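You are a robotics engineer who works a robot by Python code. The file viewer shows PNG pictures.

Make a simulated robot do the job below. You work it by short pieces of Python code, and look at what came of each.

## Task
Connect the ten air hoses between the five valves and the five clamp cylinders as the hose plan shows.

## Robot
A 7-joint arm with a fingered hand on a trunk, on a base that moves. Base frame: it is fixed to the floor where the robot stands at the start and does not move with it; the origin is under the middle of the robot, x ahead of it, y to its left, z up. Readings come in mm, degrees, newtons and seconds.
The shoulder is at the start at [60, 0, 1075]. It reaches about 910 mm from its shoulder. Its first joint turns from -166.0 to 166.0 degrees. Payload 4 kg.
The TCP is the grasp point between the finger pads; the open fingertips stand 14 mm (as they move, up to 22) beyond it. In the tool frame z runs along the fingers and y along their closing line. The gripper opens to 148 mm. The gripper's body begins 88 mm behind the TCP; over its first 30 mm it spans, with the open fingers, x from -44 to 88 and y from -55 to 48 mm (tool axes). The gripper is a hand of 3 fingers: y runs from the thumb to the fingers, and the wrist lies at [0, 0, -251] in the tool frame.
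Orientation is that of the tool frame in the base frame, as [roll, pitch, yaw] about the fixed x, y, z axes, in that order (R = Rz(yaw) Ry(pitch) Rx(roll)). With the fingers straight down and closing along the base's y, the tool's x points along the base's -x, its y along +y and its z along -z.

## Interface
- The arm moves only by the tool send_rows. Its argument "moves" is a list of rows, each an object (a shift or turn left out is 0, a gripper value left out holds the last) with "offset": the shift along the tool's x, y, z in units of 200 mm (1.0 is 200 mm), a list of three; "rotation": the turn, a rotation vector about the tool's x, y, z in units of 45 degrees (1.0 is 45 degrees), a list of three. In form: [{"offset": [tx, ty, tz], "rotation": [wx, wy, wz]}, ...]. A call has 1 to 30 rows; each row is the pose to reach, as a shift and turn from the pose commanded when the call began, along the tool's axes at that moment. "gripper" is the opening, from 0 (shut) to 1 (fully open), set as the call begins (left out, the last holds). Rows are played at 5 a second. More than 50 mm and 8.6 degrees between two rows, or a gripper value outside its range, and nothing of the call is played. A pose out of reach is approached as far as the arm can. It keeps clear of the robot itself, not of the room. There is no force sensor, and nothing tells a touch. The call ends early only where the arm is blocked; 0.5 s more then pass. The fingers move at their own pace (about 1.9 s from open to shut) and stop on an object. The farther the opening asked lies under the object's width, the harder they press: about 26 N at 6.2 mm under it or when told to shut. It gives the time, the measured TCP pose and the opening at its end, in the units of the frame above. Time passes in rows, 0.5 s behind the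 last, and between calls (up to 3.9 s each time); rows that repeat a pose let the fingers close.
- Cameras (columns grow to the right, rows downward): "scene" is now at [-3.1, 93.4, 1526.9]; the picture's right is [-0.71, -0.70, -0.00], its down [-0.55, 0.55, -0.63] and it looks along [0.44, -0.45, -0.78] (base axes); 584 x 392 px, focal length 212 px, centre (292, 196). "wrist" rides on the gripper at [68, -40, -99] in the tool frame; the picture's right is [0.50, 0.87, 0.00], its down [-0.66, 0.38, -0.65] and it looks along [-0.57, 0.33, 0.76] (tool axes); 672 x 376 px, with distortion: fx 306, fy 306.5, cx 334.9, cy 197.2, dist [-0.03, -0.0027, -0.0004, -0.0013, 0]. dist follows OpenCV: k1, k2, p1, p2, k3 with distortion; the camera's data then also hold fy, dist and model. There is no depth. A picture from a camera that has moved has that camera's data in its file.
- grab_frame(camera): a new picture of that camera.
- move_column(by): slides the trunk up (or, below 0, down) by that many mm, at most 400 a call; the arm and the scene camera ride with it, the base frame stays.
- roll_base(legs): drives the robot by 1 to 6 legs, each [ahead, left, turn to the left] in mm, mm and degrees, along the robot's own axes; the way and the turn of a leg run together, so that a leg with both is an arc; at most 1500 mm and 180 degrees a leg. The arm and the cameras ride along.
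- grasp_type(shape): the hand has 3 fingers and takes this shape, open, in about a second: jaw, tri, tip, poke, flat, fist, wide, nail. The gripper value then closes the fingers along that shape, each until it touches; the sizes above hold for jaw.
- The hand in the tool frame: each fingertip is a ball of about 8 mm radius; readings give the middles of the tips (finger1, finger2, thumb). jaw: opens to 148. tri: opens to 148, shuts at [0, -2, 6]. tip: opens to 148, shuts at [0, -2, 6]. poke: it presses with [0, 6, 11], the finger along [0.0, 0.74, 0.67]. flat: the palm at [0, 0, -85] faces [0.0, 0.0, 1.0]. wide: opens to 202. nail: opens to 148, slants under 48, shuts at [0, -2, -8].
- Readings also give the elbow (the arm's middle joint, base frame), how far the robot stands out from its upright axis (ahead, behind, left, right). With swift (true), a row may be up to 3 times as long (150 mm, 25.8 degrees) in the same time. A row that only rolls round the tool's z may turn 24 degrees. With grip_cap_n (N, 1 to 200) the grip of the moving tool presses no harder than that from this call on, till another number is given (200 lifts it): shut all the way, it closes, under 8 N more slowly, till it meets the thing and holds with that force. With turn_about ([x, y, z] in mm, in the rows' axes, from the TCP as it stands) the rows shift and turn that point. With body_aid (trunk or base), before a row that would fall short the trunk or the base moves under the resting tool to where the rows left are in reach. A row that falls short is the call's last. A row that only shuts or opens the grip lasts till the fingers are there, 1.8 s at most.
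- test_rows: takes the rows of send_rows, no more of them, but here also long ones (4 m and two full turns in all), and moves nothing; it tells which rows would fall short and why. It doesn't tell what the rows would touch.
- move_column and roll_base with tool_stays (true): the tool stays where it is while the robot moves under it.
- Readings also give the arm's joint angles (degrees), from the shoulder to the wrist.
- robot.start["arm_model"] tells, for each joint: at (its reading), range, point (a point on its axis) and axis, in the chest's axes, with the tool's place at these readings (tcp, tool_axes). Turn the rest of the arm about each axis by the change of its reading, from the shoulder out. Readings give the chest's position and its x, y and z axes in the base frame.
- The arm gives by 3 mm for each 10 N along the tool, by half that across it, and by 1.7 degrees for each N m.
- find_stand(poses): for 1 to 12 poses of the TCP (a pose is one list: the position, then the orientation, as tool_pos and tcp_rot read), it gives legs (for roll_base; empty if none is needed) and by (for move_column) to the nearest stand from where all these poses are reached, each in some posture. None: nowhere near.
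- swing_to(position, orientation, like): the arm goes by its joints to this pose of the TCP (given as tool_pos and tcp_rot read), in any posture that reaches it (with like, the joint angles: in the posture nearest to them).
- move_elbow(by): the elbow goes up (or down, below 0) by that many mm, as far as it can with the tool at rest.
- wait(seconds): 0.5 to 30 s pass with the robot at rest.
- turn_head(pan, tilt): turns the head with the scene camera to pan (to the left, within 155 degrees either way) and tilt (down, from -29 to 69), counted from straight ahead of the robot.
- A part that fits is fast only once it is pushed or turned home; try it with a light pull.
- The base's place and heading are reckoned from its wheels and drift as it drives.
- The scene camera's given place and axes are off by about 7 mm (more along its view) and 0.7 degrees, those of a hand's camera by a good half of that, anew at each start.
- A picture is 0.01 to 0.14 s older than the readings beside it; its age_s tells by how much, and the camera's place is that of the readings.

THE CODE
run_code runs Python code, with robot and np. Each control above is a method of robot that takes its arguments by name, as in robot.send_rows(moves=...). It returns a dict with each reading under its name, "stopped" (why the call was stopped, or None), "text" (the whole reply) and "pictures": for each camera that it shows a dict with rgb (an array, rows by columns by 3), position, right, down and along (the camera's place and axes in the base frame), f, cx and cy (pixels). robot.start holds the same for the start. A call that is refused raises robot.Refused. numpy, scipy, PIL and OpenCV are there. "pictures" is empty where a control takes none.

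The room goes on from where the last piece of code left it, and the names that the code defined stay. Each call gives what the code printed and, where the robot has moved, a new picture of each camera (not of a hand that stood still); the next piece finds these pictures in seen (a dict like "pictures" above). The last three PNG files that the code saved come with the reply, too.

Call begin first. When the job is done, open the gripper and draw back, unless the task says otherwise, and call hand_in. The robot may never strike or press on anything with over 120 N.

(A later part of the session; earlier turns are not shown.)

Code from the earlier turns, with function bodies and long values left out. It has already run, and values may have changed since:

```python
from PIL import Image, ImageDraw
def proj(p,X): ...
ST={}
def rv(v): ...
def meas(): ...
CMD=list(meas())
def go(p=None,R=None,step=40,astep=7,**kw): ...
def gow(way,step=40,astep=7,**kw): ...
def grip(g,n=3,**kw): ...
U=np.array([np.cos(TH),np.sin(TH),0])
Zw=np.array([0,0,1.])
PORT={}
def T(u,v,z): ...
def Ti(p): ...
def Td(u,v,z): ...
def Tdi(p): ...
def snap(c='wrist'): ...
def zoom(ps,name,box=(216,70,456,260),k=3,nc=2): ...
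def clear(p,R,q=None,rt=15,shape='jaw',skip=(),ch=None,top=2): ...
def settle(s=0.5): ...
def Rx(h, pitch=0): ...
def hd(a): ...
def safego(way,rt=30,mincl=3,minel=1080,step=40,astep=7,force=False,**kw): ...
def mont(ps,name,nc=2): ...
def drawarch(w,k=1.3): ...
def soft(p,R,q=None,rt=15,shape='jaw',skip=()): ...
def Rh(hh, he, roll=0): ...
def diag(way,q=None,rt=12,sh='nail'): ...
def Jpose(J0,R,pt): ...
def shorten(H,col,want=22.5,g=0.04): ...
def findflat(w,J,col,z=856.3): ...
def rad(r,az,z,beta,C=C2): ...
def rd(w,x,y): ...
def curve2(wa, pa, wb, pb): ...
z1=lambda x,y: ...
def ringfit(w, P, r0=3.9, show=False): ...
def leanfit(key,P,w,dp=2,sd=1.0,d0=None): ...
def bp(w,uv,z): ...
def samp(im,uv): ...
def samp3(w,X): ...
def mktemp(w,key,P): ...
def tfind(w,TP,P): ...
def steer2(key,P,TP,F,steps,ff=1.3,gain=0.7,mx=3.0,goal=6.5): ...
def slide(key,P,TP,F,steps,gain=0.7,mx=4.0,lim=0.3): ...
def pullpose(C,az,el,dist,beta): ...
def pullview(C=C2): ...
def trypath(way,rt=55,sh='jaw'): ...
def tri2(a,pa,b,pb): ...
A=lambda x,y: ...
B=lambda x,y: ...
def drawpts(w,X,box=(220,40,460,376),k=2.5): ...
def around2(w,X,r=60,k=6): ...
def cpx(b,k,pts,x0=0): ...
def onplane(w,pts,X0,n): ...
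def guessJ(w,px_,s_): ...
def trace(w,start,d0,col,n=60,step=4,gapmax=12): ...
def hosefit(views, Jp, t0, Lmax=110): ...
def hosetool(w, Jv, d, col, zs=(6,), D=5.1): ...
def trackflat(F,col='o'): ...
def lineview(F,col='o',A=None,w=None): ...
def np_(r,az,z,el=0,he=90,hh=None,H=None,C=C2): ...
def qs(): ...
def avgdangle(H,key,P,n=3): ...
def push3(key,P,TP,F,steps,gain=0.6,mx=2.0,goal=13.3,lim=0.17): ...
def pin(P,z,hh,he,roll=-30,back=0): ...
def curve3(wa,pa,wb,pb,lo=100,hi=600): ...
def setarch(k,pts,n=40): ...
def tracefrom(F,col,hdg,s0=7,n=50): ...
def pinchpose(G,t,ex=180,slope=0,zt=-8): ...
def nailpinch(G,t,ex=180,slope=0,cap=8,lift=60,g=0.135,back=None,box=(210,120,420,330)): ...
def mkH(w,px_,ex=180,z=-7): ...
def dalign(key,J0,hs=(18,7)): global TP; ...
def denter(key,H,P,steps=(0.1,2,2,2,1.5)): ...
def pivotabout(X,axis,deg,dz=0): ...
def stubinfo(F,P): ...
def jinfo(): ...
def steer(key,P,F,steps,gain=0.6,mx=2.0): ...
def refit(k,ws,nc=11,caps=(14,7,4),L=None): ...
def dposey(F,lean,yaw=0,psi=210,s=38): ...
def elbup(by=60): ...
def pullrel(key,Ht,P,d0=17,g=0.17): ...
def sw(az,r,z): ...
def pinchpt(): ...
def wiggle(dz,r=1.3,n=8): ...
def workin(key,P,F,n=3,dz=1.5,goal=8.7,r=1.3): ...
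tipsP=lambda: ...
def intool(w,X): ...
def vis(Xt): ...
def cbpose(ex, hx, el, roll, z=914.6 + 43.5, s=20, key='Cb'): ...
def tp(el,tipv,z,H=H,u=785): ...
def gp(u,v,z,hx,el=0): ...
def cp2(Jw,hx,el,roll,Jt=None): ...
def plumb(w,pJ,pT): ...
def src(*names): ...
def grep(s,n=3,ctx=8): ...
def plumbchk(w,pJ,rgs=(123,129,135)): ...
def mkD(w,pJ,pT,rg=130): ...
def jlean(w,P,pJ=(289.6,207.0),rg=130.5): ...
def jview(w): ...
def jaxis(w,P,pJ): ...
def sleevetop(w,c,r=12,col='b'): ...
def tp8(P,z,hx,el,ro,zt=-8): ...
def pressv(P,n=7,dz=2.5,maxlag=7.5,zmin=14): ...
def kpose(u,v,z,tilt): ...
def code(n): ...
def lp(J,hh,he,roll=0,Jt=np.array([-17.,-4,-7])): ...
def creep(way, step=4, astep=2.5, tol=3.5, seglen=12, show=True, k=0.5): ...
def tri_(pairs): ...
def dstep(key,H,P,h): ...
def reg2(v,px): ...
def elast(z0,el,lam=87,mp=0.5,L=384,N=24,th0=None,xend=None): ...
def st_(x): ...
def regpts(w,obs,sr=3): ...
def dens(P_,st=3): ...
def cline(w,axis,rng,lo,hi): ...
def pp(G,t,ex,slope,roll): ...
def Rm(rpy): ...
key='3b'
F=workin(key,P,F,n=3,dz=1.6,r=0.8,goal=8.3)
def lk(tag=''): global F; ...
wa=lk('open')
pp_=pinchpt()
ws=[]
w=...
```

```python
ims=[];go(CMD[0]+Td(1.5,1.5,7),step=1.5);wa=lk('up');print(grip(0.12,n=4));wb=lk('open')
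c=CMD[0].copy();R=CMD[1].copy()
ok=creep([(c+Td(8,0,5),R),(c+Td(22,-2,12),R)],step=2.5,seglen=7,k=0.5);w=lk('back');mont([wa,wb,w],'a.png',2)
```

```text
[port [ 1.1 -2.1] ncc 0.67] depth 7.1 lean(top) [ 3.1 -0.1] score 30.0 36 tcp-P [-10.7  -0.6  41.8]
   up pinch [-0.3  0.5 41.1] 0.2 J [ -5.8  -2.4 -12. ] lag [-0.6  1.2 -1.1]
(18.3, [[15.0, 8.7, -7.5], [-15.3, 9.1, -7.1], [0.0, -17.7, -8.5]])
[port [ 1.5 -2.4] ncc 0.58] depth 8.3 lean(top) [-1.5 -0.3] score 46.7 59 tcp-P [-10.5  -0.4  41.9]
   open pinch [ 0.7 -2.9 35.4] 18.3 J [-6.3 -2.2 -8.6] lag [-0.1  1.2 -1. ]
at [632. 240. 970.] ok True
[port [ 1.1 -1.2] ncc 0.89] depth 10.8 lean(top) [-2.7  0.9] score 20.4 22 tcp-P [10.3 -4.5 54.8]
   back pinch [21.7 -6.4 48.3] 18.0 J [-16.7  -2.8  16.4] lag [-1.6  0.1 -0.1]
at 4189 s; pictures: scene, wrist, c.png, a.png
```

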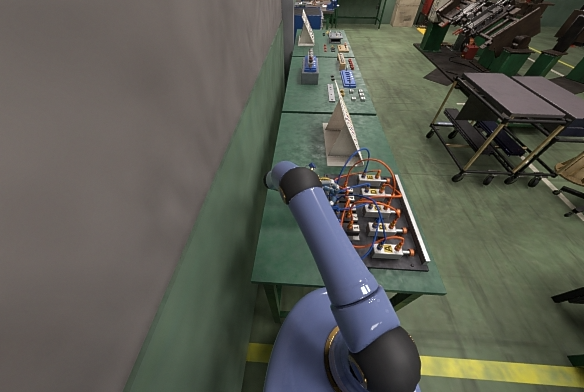

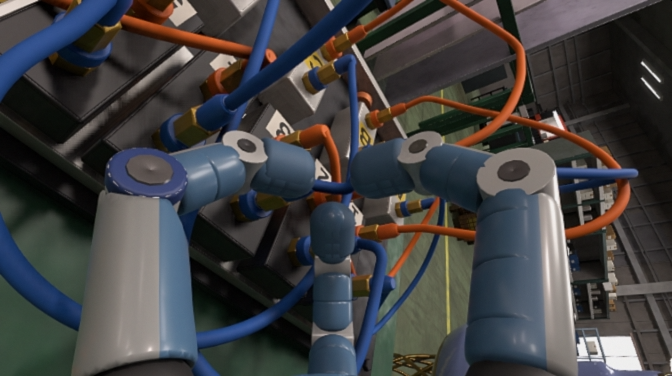

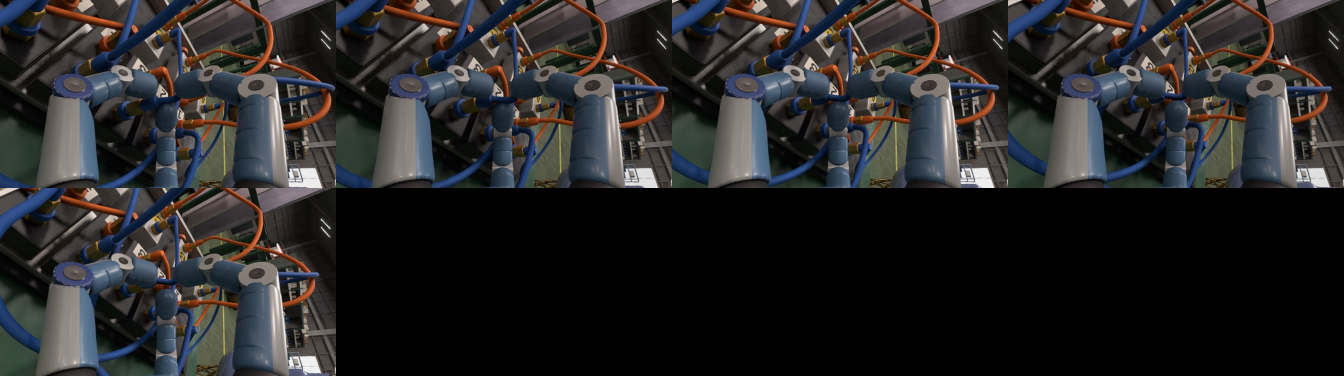

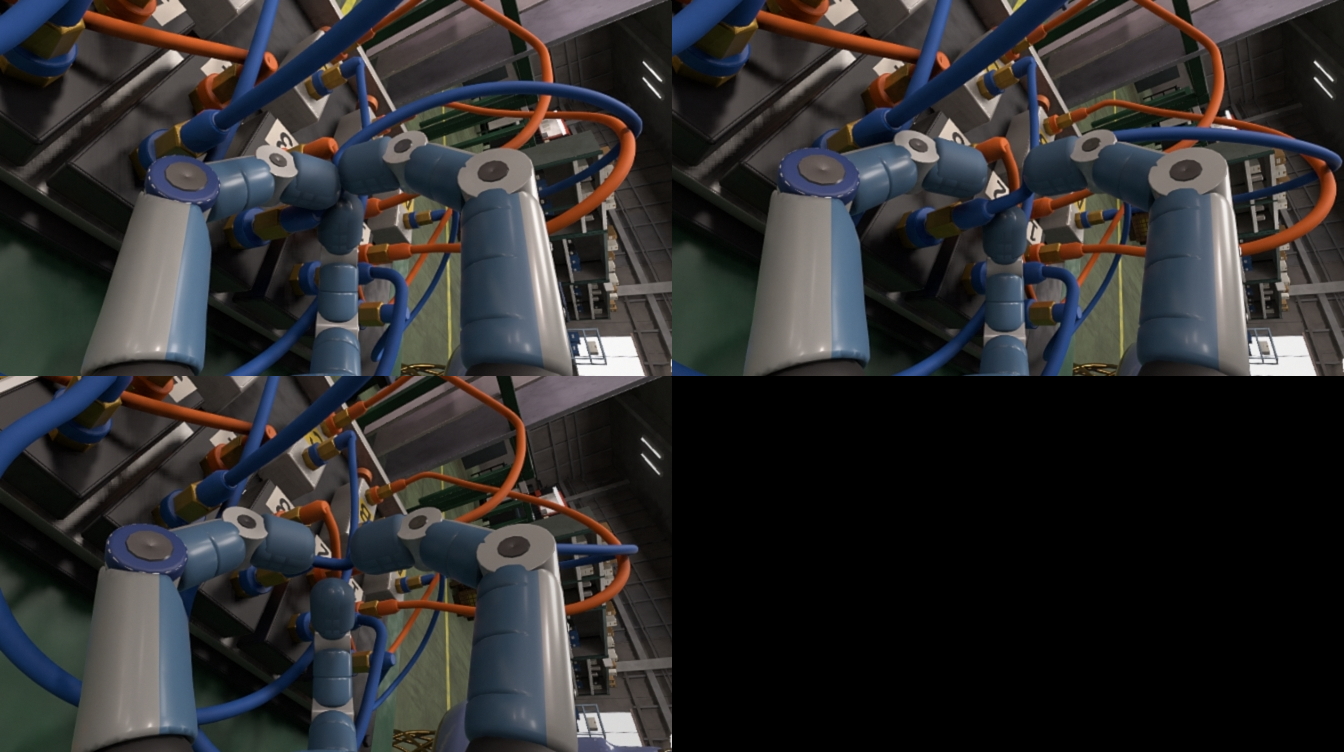

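```python
s=snap('scene');w=snap();Image.fromarray(np.clip(s['rgb'][145:235,285:385]*1.3,0,255).astype(np.uint8)).resize((1100,990),Image.BICUBIC).save('a.png');Image.fromarray(drawarch(w,2)).save('b.png');print(Ti(np.array(w['position'])),Tdi(meas()[0]-CMD[0]))
```

```text
[ 718.1  173.9 1037.9] [-1.6  0.1 -0.1]
at 4189 s; pictures: a.png, b.png
```

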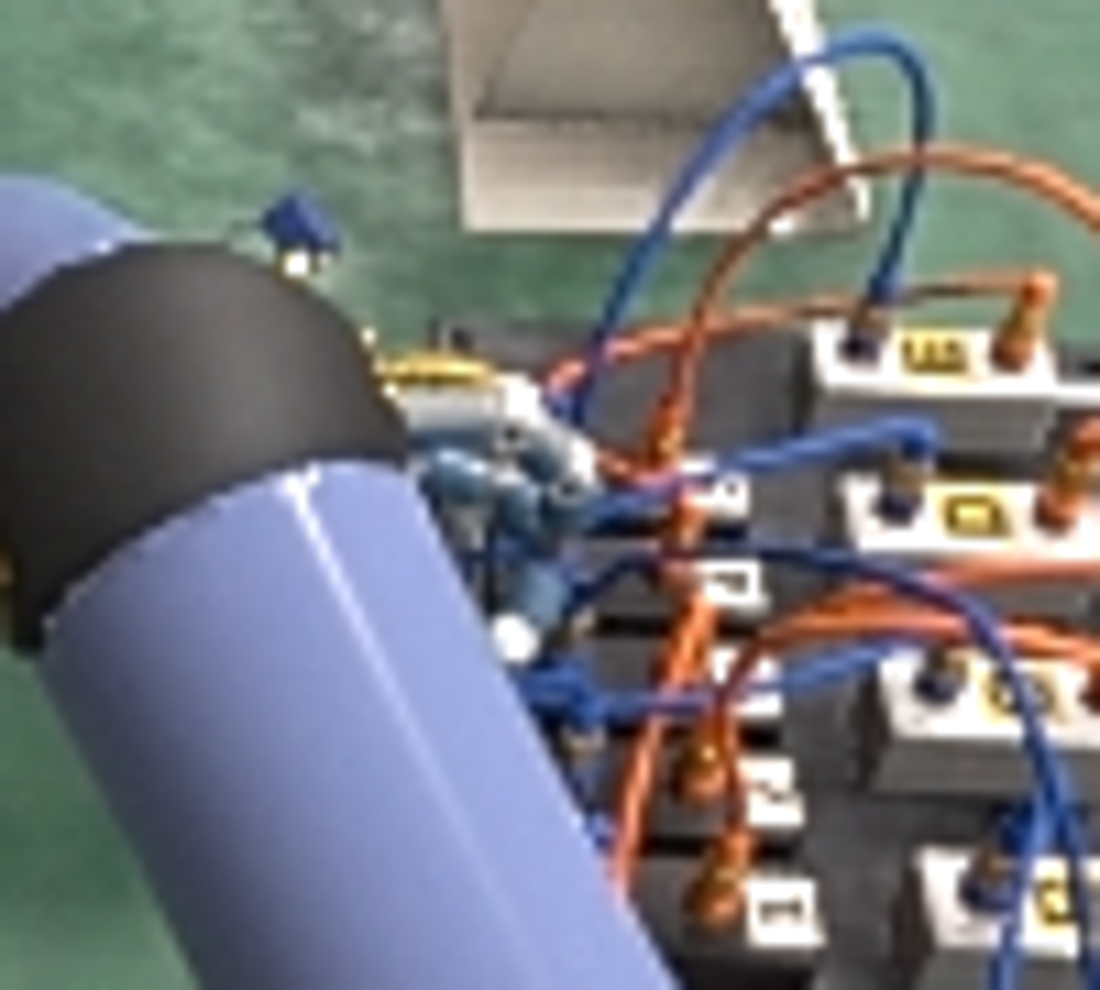

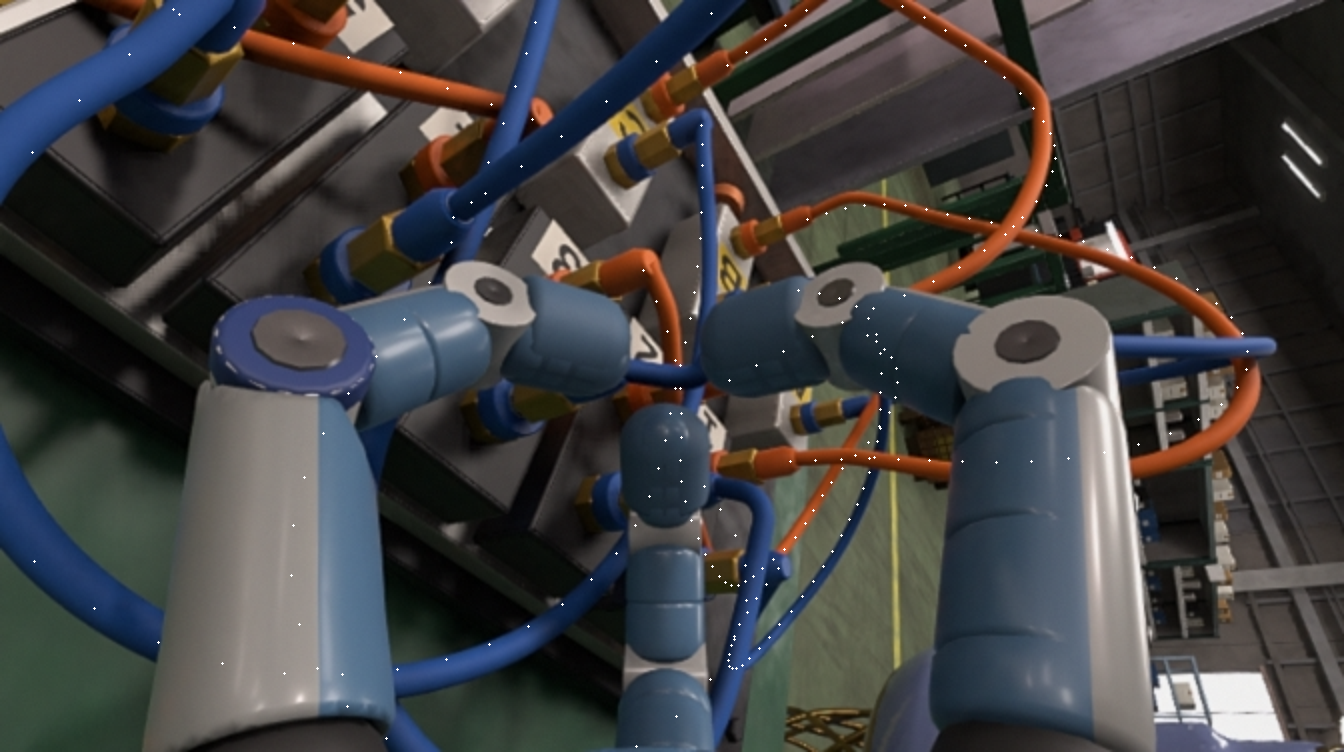

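```python
idx=[i for i in range(300,665) if code(i) and 'pressv(' in code(i)];print(idx)
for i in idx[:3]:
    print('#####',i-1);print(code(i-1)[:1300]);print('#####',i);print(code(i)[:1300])
c=CMD[0].copy();R=CMD[1].copy()
way=[(c+Td(18,0,14),R),(T(675,238,1005),Rh(2,28,-8))];diag(way,rt=18)
ok=creep(way,step=5,astep=3,seglen=16,k=0.5);grip(0.3,n=3);w=snap();Image.fromarray(drawarch(w,2)).save('b.png')
```

```text
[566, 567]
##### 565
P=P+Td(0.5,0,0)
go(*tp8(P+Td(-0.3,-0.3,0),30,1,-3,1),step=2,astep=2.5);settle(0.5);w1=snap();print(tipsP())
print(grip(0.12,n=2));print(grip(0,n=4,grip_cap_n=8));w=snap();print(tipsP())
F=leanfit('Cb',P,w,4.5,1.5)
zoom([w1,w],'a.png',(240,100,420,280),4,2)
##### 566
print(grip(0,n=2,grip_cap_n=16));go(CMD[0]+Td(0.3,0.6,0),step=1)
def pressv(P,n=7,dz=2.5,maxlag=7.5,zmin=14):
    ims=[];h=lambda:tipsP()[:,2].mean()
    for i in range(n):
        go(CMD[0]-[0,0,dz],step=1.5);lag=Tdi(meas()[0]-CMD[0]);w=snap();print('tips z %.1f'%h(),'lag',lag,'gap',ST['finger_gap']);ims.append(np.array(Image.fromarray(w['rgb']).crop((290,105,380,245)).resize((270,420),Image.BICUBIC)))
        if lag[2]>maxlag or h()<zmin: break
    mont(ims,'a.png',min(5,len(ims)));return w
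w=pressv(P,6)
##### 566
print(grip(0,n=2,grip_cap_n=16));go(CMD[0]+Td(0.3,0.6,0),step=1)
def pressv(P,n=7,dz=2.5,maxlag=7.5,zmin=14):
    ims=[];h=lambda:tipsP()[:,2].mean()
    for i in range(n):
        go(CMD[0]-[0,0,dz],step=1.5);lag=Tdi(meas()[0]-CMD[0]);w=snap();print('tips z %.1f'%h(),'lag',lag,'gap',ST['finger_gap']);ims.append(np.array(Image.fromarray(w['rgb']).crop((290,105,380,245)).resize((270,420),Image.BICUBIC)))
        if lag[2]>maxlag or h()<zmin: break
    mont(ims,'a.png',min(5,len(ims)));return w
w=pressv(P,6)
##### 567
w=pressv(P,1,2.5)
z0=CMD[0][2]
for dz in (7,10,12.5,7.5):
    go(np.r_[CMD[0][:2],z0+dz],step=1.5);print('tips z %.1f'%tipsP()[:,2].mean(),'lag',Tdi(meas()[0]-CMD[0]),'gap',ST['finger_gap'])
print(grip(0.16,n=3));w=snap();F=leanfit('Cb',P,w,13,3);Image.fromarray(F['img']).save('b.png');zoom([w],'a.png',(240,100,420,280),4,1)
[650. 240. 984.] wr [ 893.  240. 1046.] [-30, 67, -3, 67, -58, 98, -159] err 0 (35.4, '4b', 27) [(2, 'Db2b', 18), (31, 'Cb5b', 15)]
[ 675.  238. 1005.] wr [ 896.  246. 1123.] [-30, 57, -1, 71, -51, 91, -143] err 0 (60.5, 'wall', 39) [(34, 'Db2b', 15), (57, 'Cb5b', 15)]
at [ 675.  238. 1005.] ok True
at 4195 s; pictures: scene, wrist, c.png, b.png
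```

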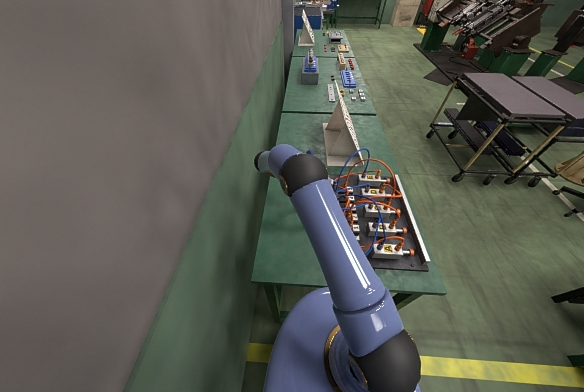

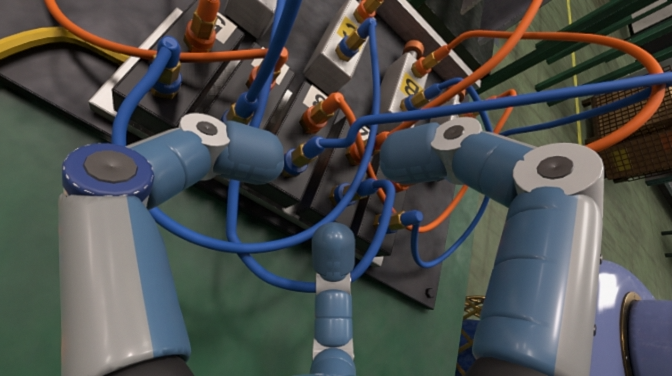

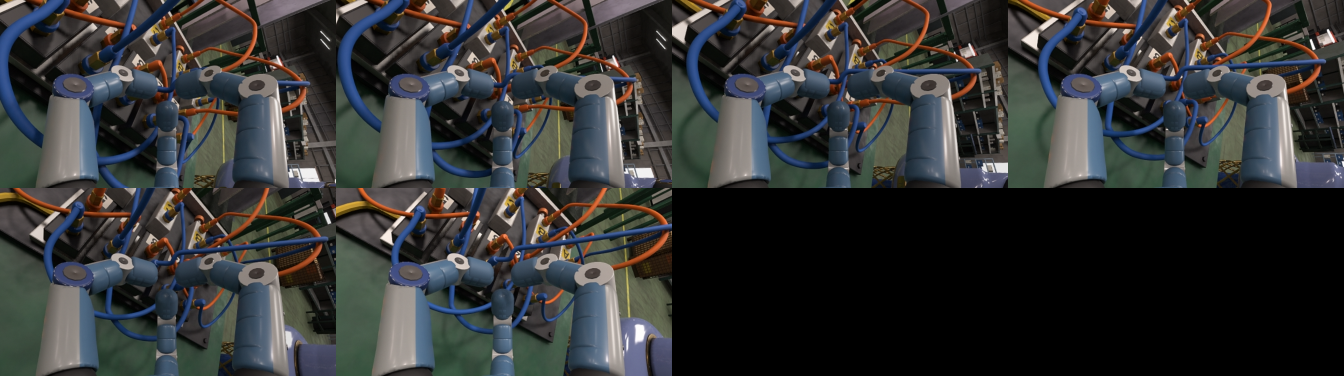

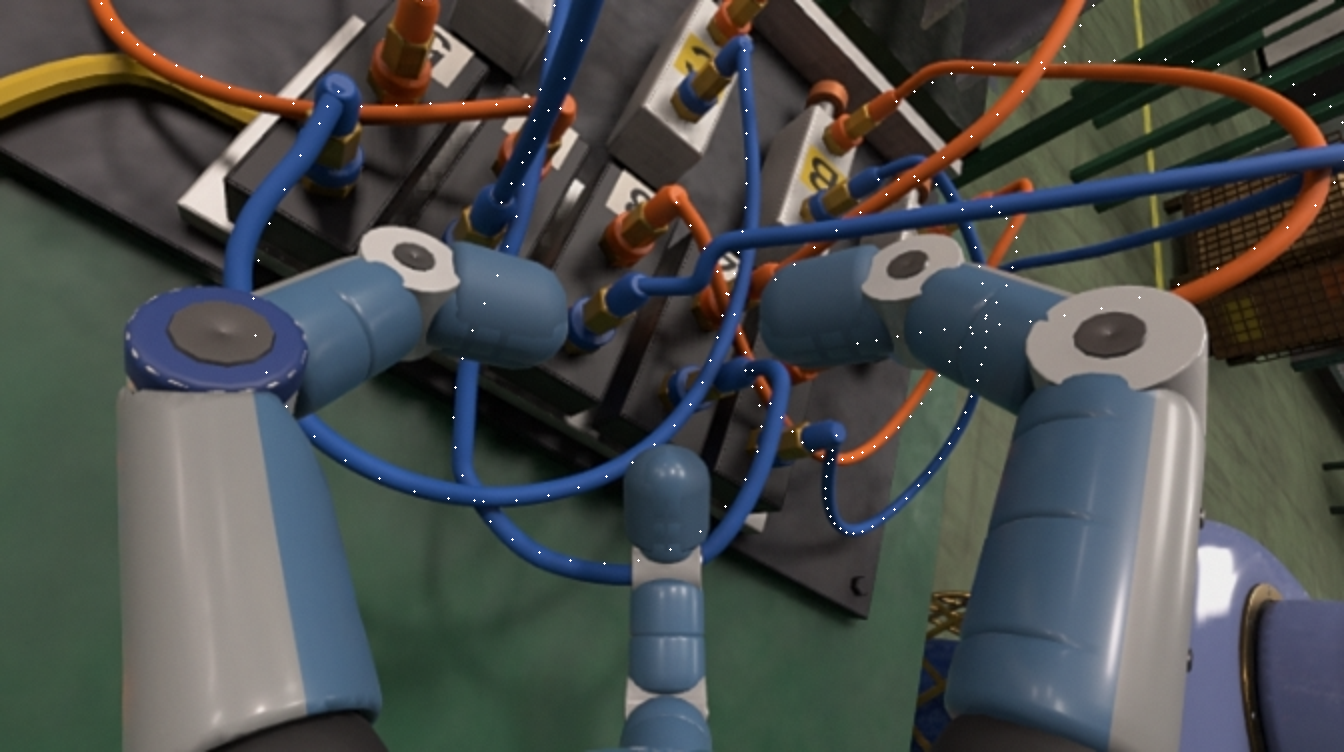

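```python
setarch('Ab3b',[(482,425,944),(483,424,980),(500,405,1050),(540,360,1085),(580,305,1045),(608,265,990),(622,245,950)])
vb=[w]
way=[(T(700,240,1040),Rh(2,55,0)),(T(710,250,1070),Rx(hd(170),0))];diag(way,rt=30)
safego(way,30,step=15,astep=5);elbup(40);grip(0.6,n=3)
for pt,a in (((700,260,1085),100),((690,275,1075),50),((670,290,1070),15)):
    safego([(T(*pt),Rx(hd(a),0))],55,step=20,astep=7);settle();vb.append(snap());qs()
vb.append(snap('scene'))
refit('Ab3b',vb,caps=(25,12,5),nc=13)
mont([drawarch(w_,1) for w_ in vb[:4]],'a.png',2)
```

```text
Ab3b len 379
[ 700.  240. 1040.] wr [ 844.  245. 1246.] [-20, 43, 7, 76, -37, 80, -144] err 0 (113.1, 'wall', 39) [(83, 'Eb4b', 25), (85, 'Db2b', 14)]
[ 710.  250. 1070.] wr [ 710.  250. 1321.] [0, 31, 17, 83, -9, 67, -153] err 0 (133.9, '2b', 3) [(87, 'Ab3b', 5), (88, 'Eb4b', 27)]
err 0 marg 19(q7) q [0, 31, 16, 83, -9, 67, -153] clear (66.2, 'wall', 39) at 0/14 soft (34, 'Db2b', 15) elb 1309
[1, 31, 17, 83, -9, 67, -153] gap 45.8
elbow [ 619.  550. 1415.]
err 0 marg 23(q7) q [-8, 28, 3, 85, -1, 68, -89] clear (115.7, '2b', 0) at 0/15 soft - elb 1416
[-9, 27, 2, 86, -1, 67, -90] gap 88.9
err 0 marg 48(q6) q [-15, 25, -8, 90, 4, 64, -44] clear (115.1, '2b', 24) at 9/10 soft - elb 1428
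[-15, 25, -7, 91, 4, 64, -44] gap 88.9
err 0 marg 51(q6) q [-18, 23, -15, 95, 6, 62, -14] clear (110.9, '1b', 24) at 6/7 soft - elb 1435
[-18, 23, -14, 96, 6, 62, -14] gap 88.9
Ab3b cost 321 [[484, 423, 975], [496, 419, 1015], [511, 408, 1052], [528, 384, 1080], [559, 360, 1091], [585, 334, 1074], [585, 309, 1042], [591, 286, 1011], [609, 261, 983], [622, 245, 950]]
at 4208 s; pictures: scene, wrist, a.png
```

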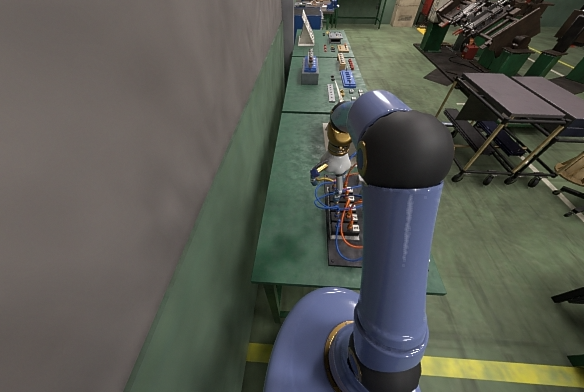

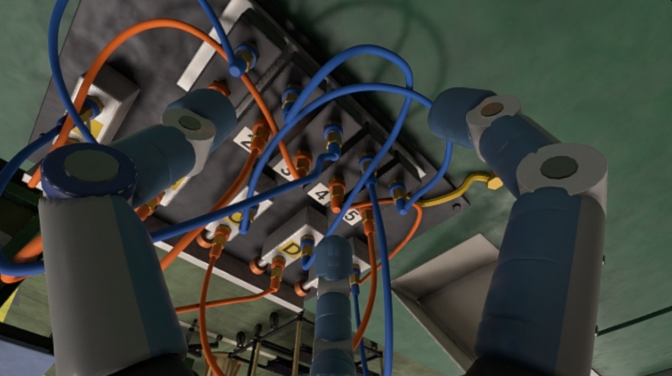

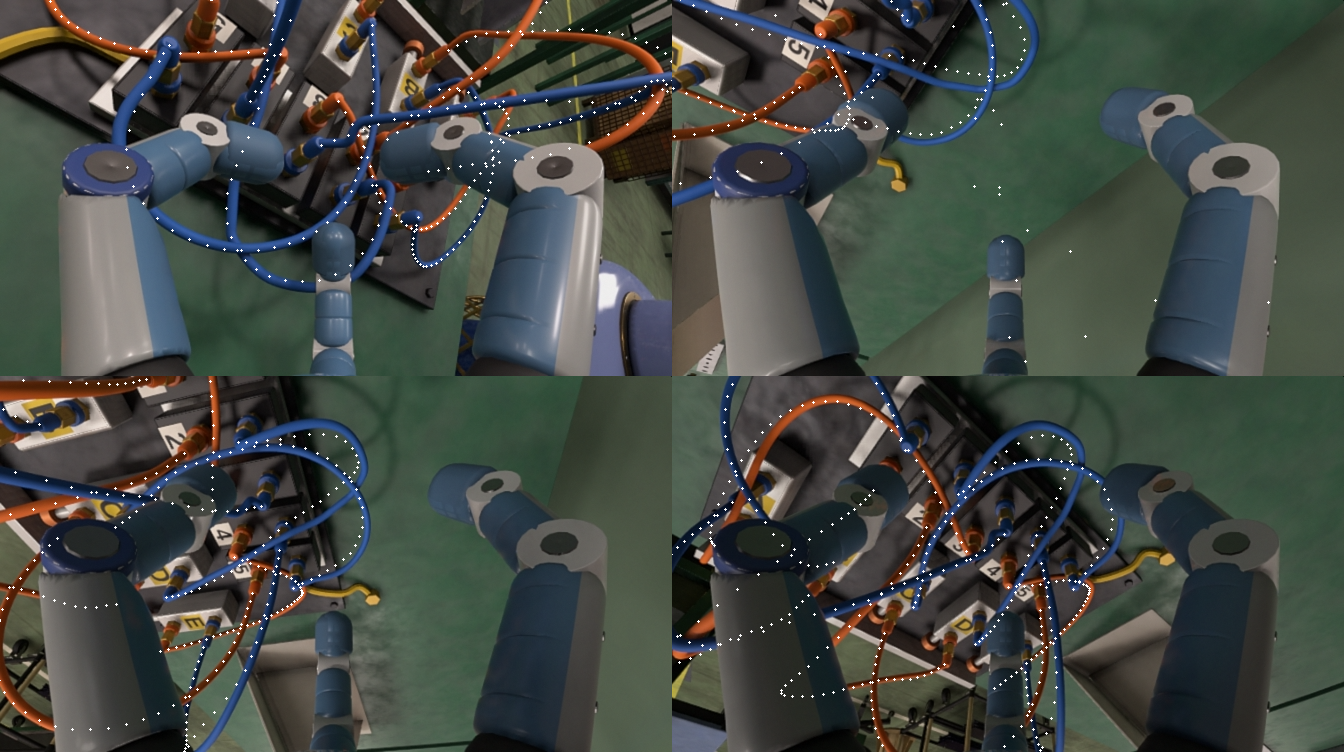

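```python
setarch('Ab3b',[(482,425,944),(484,423,975),(511,408,1052),(550,362,1092),(578,315,1050),(591,286,1011),(609,261,983),(622,245,953)])
def vp(P,z,h,tilt=0,th=-20):
    R=rv(np.cross(Zw,hd(th))*tilt)@Rx(hd(h),0);return (P+[0,0,z]-R@[0,0,-8],R)
P0=PORT['3b'];print(Ti(vp(P0,30,10,10)[0]-251*vp(P0,30,10,10)[1][:,2]))
for h in (-10,0,10,20,30):
    for tilt in (0,10):
        a=vp(P0,28,h,tilt);b=vp(P0,19,h,tilt)
        print(h,tilt,clear(*a,None,19,'nail',skip=('3b',),top=2),soft(*a,None,19,'nail'),'|',clear(*b,None,13.5,'nail',skip=('3b',),top=2),soft(*b,None,13.5,'nail')[:2])
```

```text
Ab3b len 384
[ 661.7  230.6 1183.9]
-10 0 [(-5.7, '2b', 27), (-3.1, '3o', 15)] [(-4, 'Db2b', 29), (4, 'Ao3o', 15), (6, 'Cb5b', 27)] | [(-6.9, '2b', 29), (-3.9, '3o', 17)] [(-5, 'Db2b', 30), (-1, 'Cb5b', 27)]
-10 10 [(-4.2, '2b', 27), (0.8, '3o', 15)] [(-4, 'Db2b', 29), (7, 'Cb5b', 27), (8, 'Ao3o', 15)] | [(-4.3, '2b', 29), (-0.3, '3o', 15)] [(-6, 'Db2b', 30), (0, 'Cb5b', 27)]
0 0 [(-7.4, '2b', 27), (3.7, '3o', 15)] [(-2, 'Db2b', 29), (5, 'Cb5b', 27), (10, 'Ab3b', 0)] | [(-8.2, '2b', 29), (3.1, '3o', 17)] [(-3, 'Db2b', 30), (-1, 'Cb5b', 27)]
0 10 [(-5.1, '2b', 27), (6.1, '3o', 15)] [(-1, 'Db2b', 29), (8, 'Cb5b', 26), (9, 'Ab3b', 12)] | [(-5.8, '2b', 29), (5.3, '3o', 15)] [(-2, 'Db2b', 30), (1, 'Cb5b', 27)]
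10 0 [(-5.7, '2b', 27), (6.7, '4o', 17)] [(0, 'Db2b', 27), (5, 'Cb5b', 27), (8, 'Ab3b', 34)] | [(-6.9, '2b', 29), (5.5, '4o', 18)] [(-1, 'Cb5b', 27), (-1, 'Db2b', 29)]
10 10 [(-3.4, '2b', 27), (9.7, '4o', 17)] [(2, 'Db2b', 27), (8, 'Cb5b', 26), (10, 'Ab3b', 24)] | [(-4.5, '2b', 29), (8.8, '4o', 18)] [(1, 'Cb5b', 27), (1, 'Db2b', 29)]
20 0 [(-0.3, '2b', 27), (5.8, '4o', 17)] [(1, 'Ab3b', 34), (5, 'Cb5b', 27), (5, 'Db2b', 27)] | [(-1.3, '2b', 29), (4.5, '4o', 18)] [(-1, 'Ab3b', 34), (-1, 'Cb5b', 27)]
20 10 [(0.9, '2b', 27), (8.6, '4o', 17)] [(7, 'Ab3b', 33), (7, 'Db2b', 27), (8, 'Eb4b', 22)] | [(-0.5, '2b', 29), (7.9, '4o', 18)] [(3, 'Cb5b', 27), (5, 'Db2b', 29)]
30 0 [(6.3, '2b', 27), (6.3, '4b', 15)] [(-7, 'Ab3b', 34), (3, 'Ao3o', 27), (6, 'Cb5b', 27)] | [(5.6, '2b', 29), (5.6, '4b', 17)] [(-8, 'Ab3b', 34), (1, 'Cb5b', 27)]
30 10 [(5.3, '4b', 15), (7.0, '2b', 27)] [(-2, 'Ab3b', 33), (0, 'Eb4b', 22), (7, 'Db2b', 15)] | [(3.0, '4b', 17), (5.5, '2b', 29)] [(0, 'Ab3b', 33), (1, 'Eb4b', 22)]
at 4208 s; pictures: none, as the robot has not moved
```

```python
grip(0.16,n=4)
way=[vp(P0+8*U,130,16,5),vp(P0+8*U,75,16,5),vp(P0+5*U,55,20,5)]
diag(way+[vp(P0,45,26,5),vp(P0,29,26,5)],rt=20)
safego(way[:1],20,step=12,astep=4);ok=creep(way[1:],step=6,seglen=16);settle(0.5);w=snap();qs()
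im=Image.fromarray(w['rgb']).crop((250,60,430,260)).resize((900,1000),Image.BICUBIC);dr=ImageDraw.Draw(im)
for r_,z_ in ((9,0),(5.5,34)):
    pts=(proj(w,np.array([P0+r_*hd(a)+[0,0,z_] for a in range(0,361,15)]))+.5-[250,60])*5;dr.line([tuple(p_) for p_ in pts],fill='yellow')
im.save('a.png')
```

```text
[ 629.  245. 1037.] wr [ 650.  238. 1287.] [-15, 34, -15, 85, 4, 64, -17] err 0 (92.8, '2b', 24) [(19, 'Eb4b', 19), (33, 'Ab3b', 27)]
[629. 245. 982.] wr [ 650.  238. 1232.] [-14, 38, -15, 89, 5, 56, -17] err 0 (39.8, '2b', 25) [(7, 'Ab3b', 24), (14, 'Eb4b', 21)]
[626. 245. 962.] wr [ 647.  238. 1212.] [-13, 40, -13, 89, 5, 54, -21] err 0 (21.3, '2b', 26) [(1, 'Ab3b', 24), (11, 'Eb4b', 21)]
[621. 245. 952.] wr [ 642.  238. 1202.] [-12, 40, -12, 90, 4, 52, -27] err 0 (15.1, '2b', 26) [(-1, 'Ab3b', 33), (9, 'Eb4b', 22)]
[621. 245. 936.] wr [ 642.  238. 1186.] [-12, 42, -12, 90, 4, 50, -27] err 0 (4.1, '2b', 27) [(1, 'Ab3b', 33), (7, 'Db2b', 15)]
err 0 marg 51(q6) q [-15, 34, -15, 85, 4, 64, -17] clear (92.8, '2b', 24) at 2/3 soft (19, 'Eb4b', 19) elb 1406
at [626. 245. 962.] ok True
[-14, 40, -15, 90, 6, 54, -21] gap 24.0
at 4218 s; pictures: scene, wrist, c.png, a.png
```

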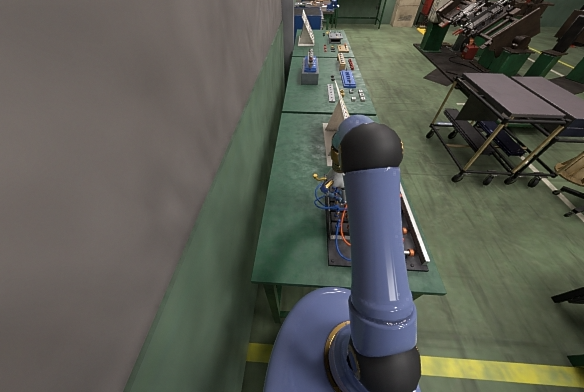

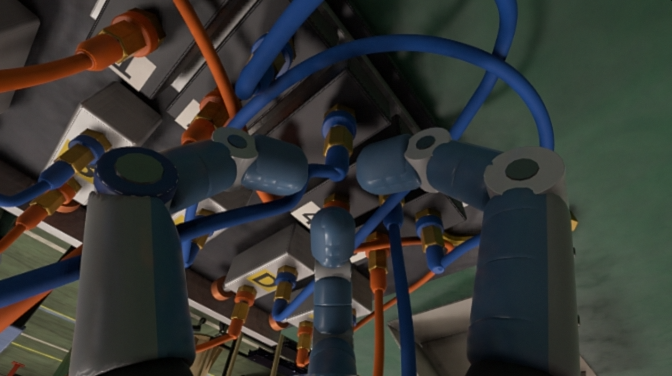

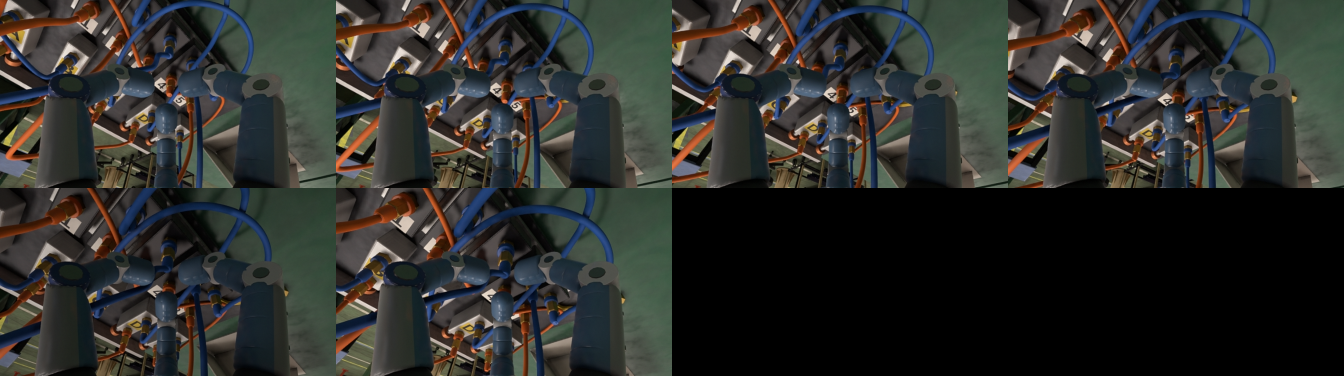

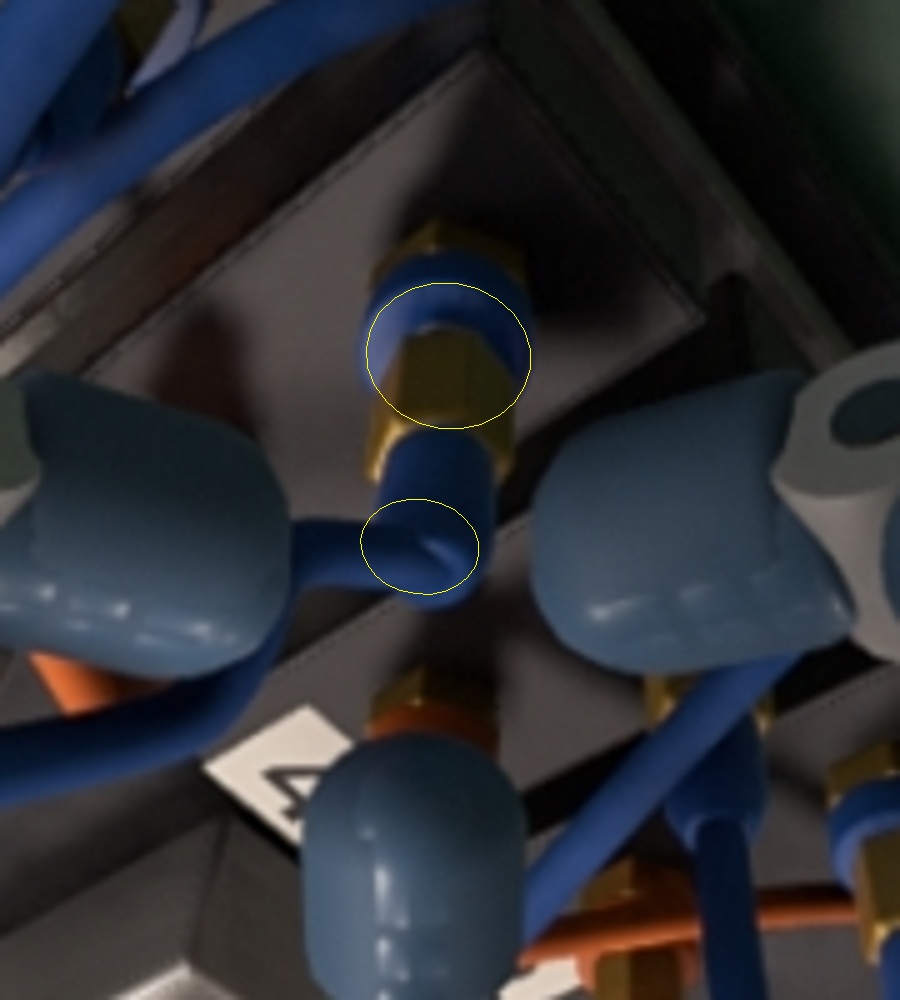

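```python
def ring(w,box=(250,60,430,260),k=4,P_=None):
    P_=P0 if P_ is None else P_
    im=Image.fromarray(np.clip(w['rgb']*1.3,0,255).astype(np.uint8)).crop(box).resize(((box[2]-box[0])*k,(box[3]-box[1])*k),Image.BICUBIC);dr=ImageDraw.Draw(im)
    for r_,z_ in ((9,0),(5.5,34)):
        pts=(proj(w,np.array([P_+r_*hd(a)+[0,0,z_] for a in range(0,361,15)]))+.5-box[:2])*k;dr.line([tuple(p_) for p_ in pts],fill='yellow')
    return np.array(im)
way=[vp(P0+8*U,80,20,5),vp(P0+10*U,80,-2,5),vp(P0+10*U,60,-2,5),vp(P0+7*U,46,0,5)];diag(way,rt=20);ims=[]
for x in way[:2]: gow([x],step=6,astep=3)
ims.append(ring(snap()))
for x in way[2:]: gow([x],step=4,astep=3);ims.append(ring(snap()))
mont(ims,'a.png',3);print(Tdi(meas()[0]-CMD[0]))
```

```text
[629. 245. 987.] wr [ 650.  238. 1237.] [-15, 38, -15, 88, 5, 57, -21] err 0 (44.9, '2b', 25) [(8, 'Ab3b', 25), (11, 'Eb4b', 19)]
[631. 245. 987.] wr [ 652.  238. 1237.] [-18, 38, -20, 88, 9, 57, -1] err 0 (44.4, '2b', 25) [(16, 'Ab3b', 24), (30, 'Eb4b', 15)]
[631. 245. 967.] wr [ 652.  238. 1217.] [-18, 40, -20, 89, 10, 55, -2] err 0 (25.3, '2b', 26) [(8, 'Ab3b', 12), (15, 'Db2b', 27)]
[628. 245. 953.] wr [ 649.  238. 1203.] [-17, 41, -19, 90, 10, 53, -4] err 0 (11.6, '2b', 26) [(5, 'Ab3b', 12), (5, 'Db2b', 27)]
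[-1.2  2.2  0.7]
at 4224 s; pictures: scene, wrist
```

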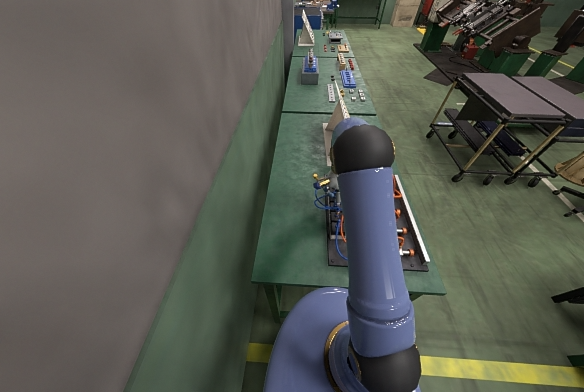

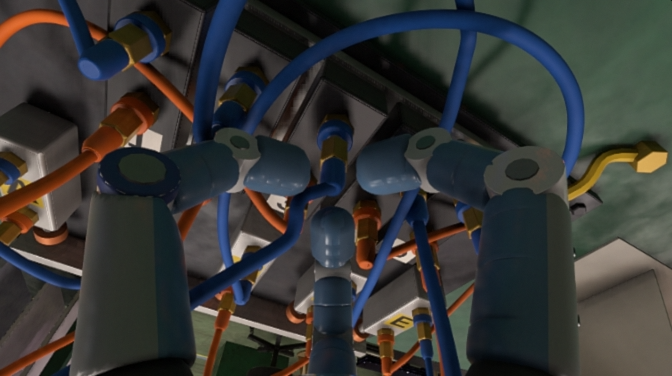

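```python
way=[vp(P0+3*U,42,12,5),vp(P0,37,22,5),vp(P0,30,27,5)];ims=[]
for x in way:
    gow([x],step=2.5,astep=2.5);w=snap();ims.append(ring(w,k=3));print(Tdi(meas()[0]-CMD[0]),ST['fingertips'])
mont(ims,'a.png',3);P=P0.copy();F=leanfit(key,P,w,9,3);print(tipsP())
```

```text
[ 0.3  1.5 -1.3] [[16.7, 9.9, -8.2], [-16.9, 10.0, -7.9], [-0.8, -20.1, -7.5]]
[-1.8  0.3 -0.5] [[16.7, 9.9, -8.2], [-16.9, 10.0, -7.9], [-0.8, -20.1, -7.5]]
[ 0.3  1.8 -1.1] [[16.7, 9.9, -8.2], [-16.9, 10.0, -7.9], [-0.8, -20.1, -7.5]]
Traceback (most recent call last):
  File "code37", line 40, in edges
    C,_=contour(p,tip,R);ts=np.arange(-rng-2,rng+2.01,0.25);out=[]
        ~~~~~~~^^^^^^^^^
  File "code37", line 19, in contour
    PS=[P@R.T+tip for P in parts()];UV=[proj(p,P) for P in PS];HU=[ConvexHull(uv).vertices for uv in UV]
                           ~~~~~^^
  File "code37", line 8, in parts
    return [np.vstack([ring(0,1.7),ring(1,2.6),ring(3.5,D['rs']),ring(D['s1'],D['rs'])]),
                       ~~~~^^^^^^^
  File "code762", line 3, in ring
    im=Image.fromarray(np.clip(w['rgb']*1.3,0,255).astype(np.uint8)).crop(box).resize(((box[2]-box[0])*k,(box[3]-box[1])*k),Image.BICUBIC);dr=ImageDraw.Draw(im)
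                               ~^^^^^^^
TypeError: 'int' object is not subscriptable
at 4228 s; pictures: scene, wrist, a.png
```

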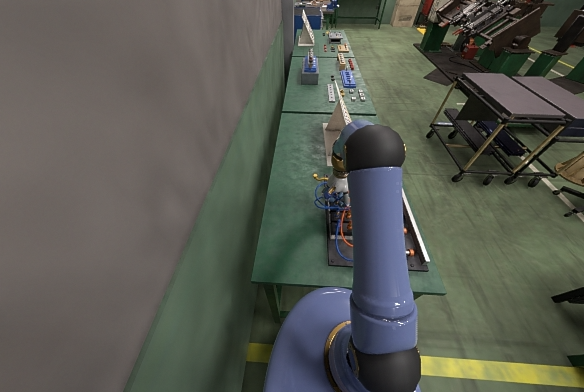

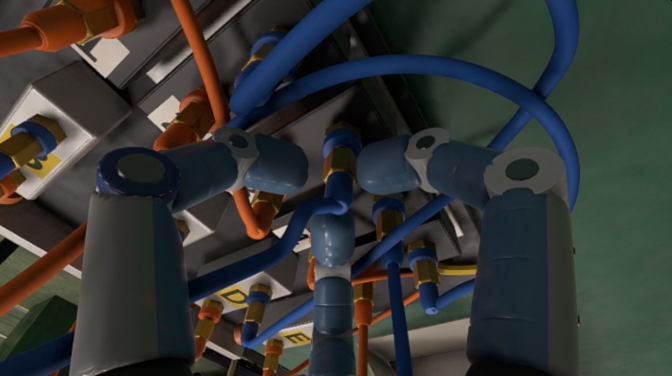

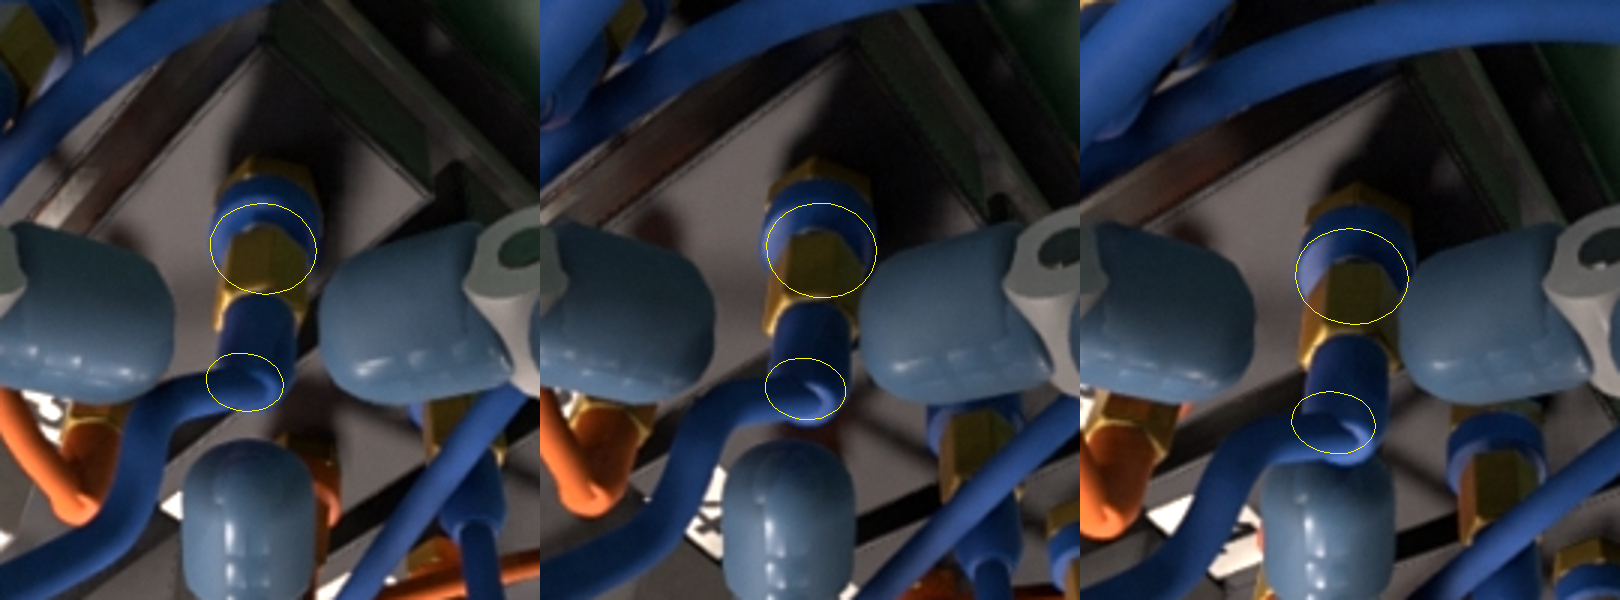

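```python
ringpic=ring
s37=code(37).split('\n');L_=[l for l in s37 if l.startswith('def ring')];print(L_)
i0=[i for i,l in enumerate(s37) if l.startswith('def ring')][0];j=i0+1
while s37[j].startswith(' '): j+=1
exec('\n'.join(s37[i0:j]));print('\n'.join(s37[i0:j]))
w=snap();P=P0.copy();F=leanfit(key,P,w,9,3);print(tipsP());print('sleeve in tool',intool(w,F['tip']-38*F['d']));Image.fromarray(F['img']).save('a.png')
```

```text
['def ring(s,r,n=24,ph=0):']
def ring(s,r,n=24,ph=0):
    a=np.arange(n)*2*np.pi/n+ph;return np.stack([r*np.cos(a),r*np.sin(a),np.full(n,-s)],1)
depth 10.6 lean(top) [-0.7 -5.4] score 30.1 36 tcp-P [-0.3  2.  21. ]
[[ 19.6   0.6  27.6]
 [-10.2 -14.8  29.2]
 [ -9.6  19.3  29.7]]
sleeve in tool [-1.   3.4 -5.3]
at 4228 s; pictures: a.png
```

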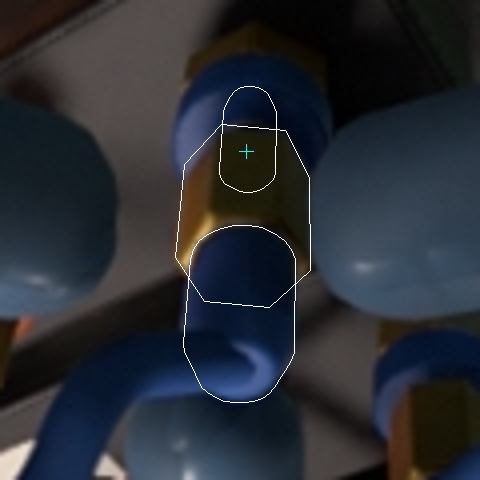

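```python
go(CMD[0]+Td(0.3,-2.0,0),step=1);settle(0.5);print(tipsP().mean(0));print(grip(0.12,n=2));print(grip(0,n=4,grip_cap_n=8));w=snap();print(tipsP(),Tdi(meas()[0]-CMD[0]))
F=leanfit(key,P,w,9,3);Image.fromarray(ringpic(w,k=4)).save('b.png')
if np.linalg.norm(F['d'][:2])<0.08 and ST['finger_gap']>4:
    print(grip(0,n=2,grip_cap_n=16));w=pressv(P,4,dz=2.3)
```

```text
[ 0.8 -1.2 29.2]
(17.4, [[13.6, 7.7, -8.3], [-14.3, 7.1, -7.6], [-0.3, -16.9, -8.4]])
(6.3, [[11.2, 6.4, -8.0], [-9.5, 4.7, -8.0], [0.4, -10.9, -8.4]])
[[14.  -1.5 28.2]
 [-5.1 -9.4 29.5]
 [-3.3  9.  30.2]] [ 0.9  1.1 -0.8]
depth 9.0 lean(top) [-0.3 -2.1] score 14.3 16 tcp-P [ 0.6 -0.7 21.3]
(5.5, [[11.2, 6.4, -8.0], [-9.5, 4.7, -8.0], [0.4, -10.9, -8.4]])
tips z 30.0 lag [-0.6  0.9  2. ] gap 5.6
tips z 29.6 lag [-0.6  0.7  3.9] gap 6.3
tips z 29.1 lag [0.6 0.6 5.1] gap 6.8
tips z 26.2 lag [0.3 2.5 4.5] gap 6.9
at 4236 s; pictures: scene, wrist, b.png, a.png
```

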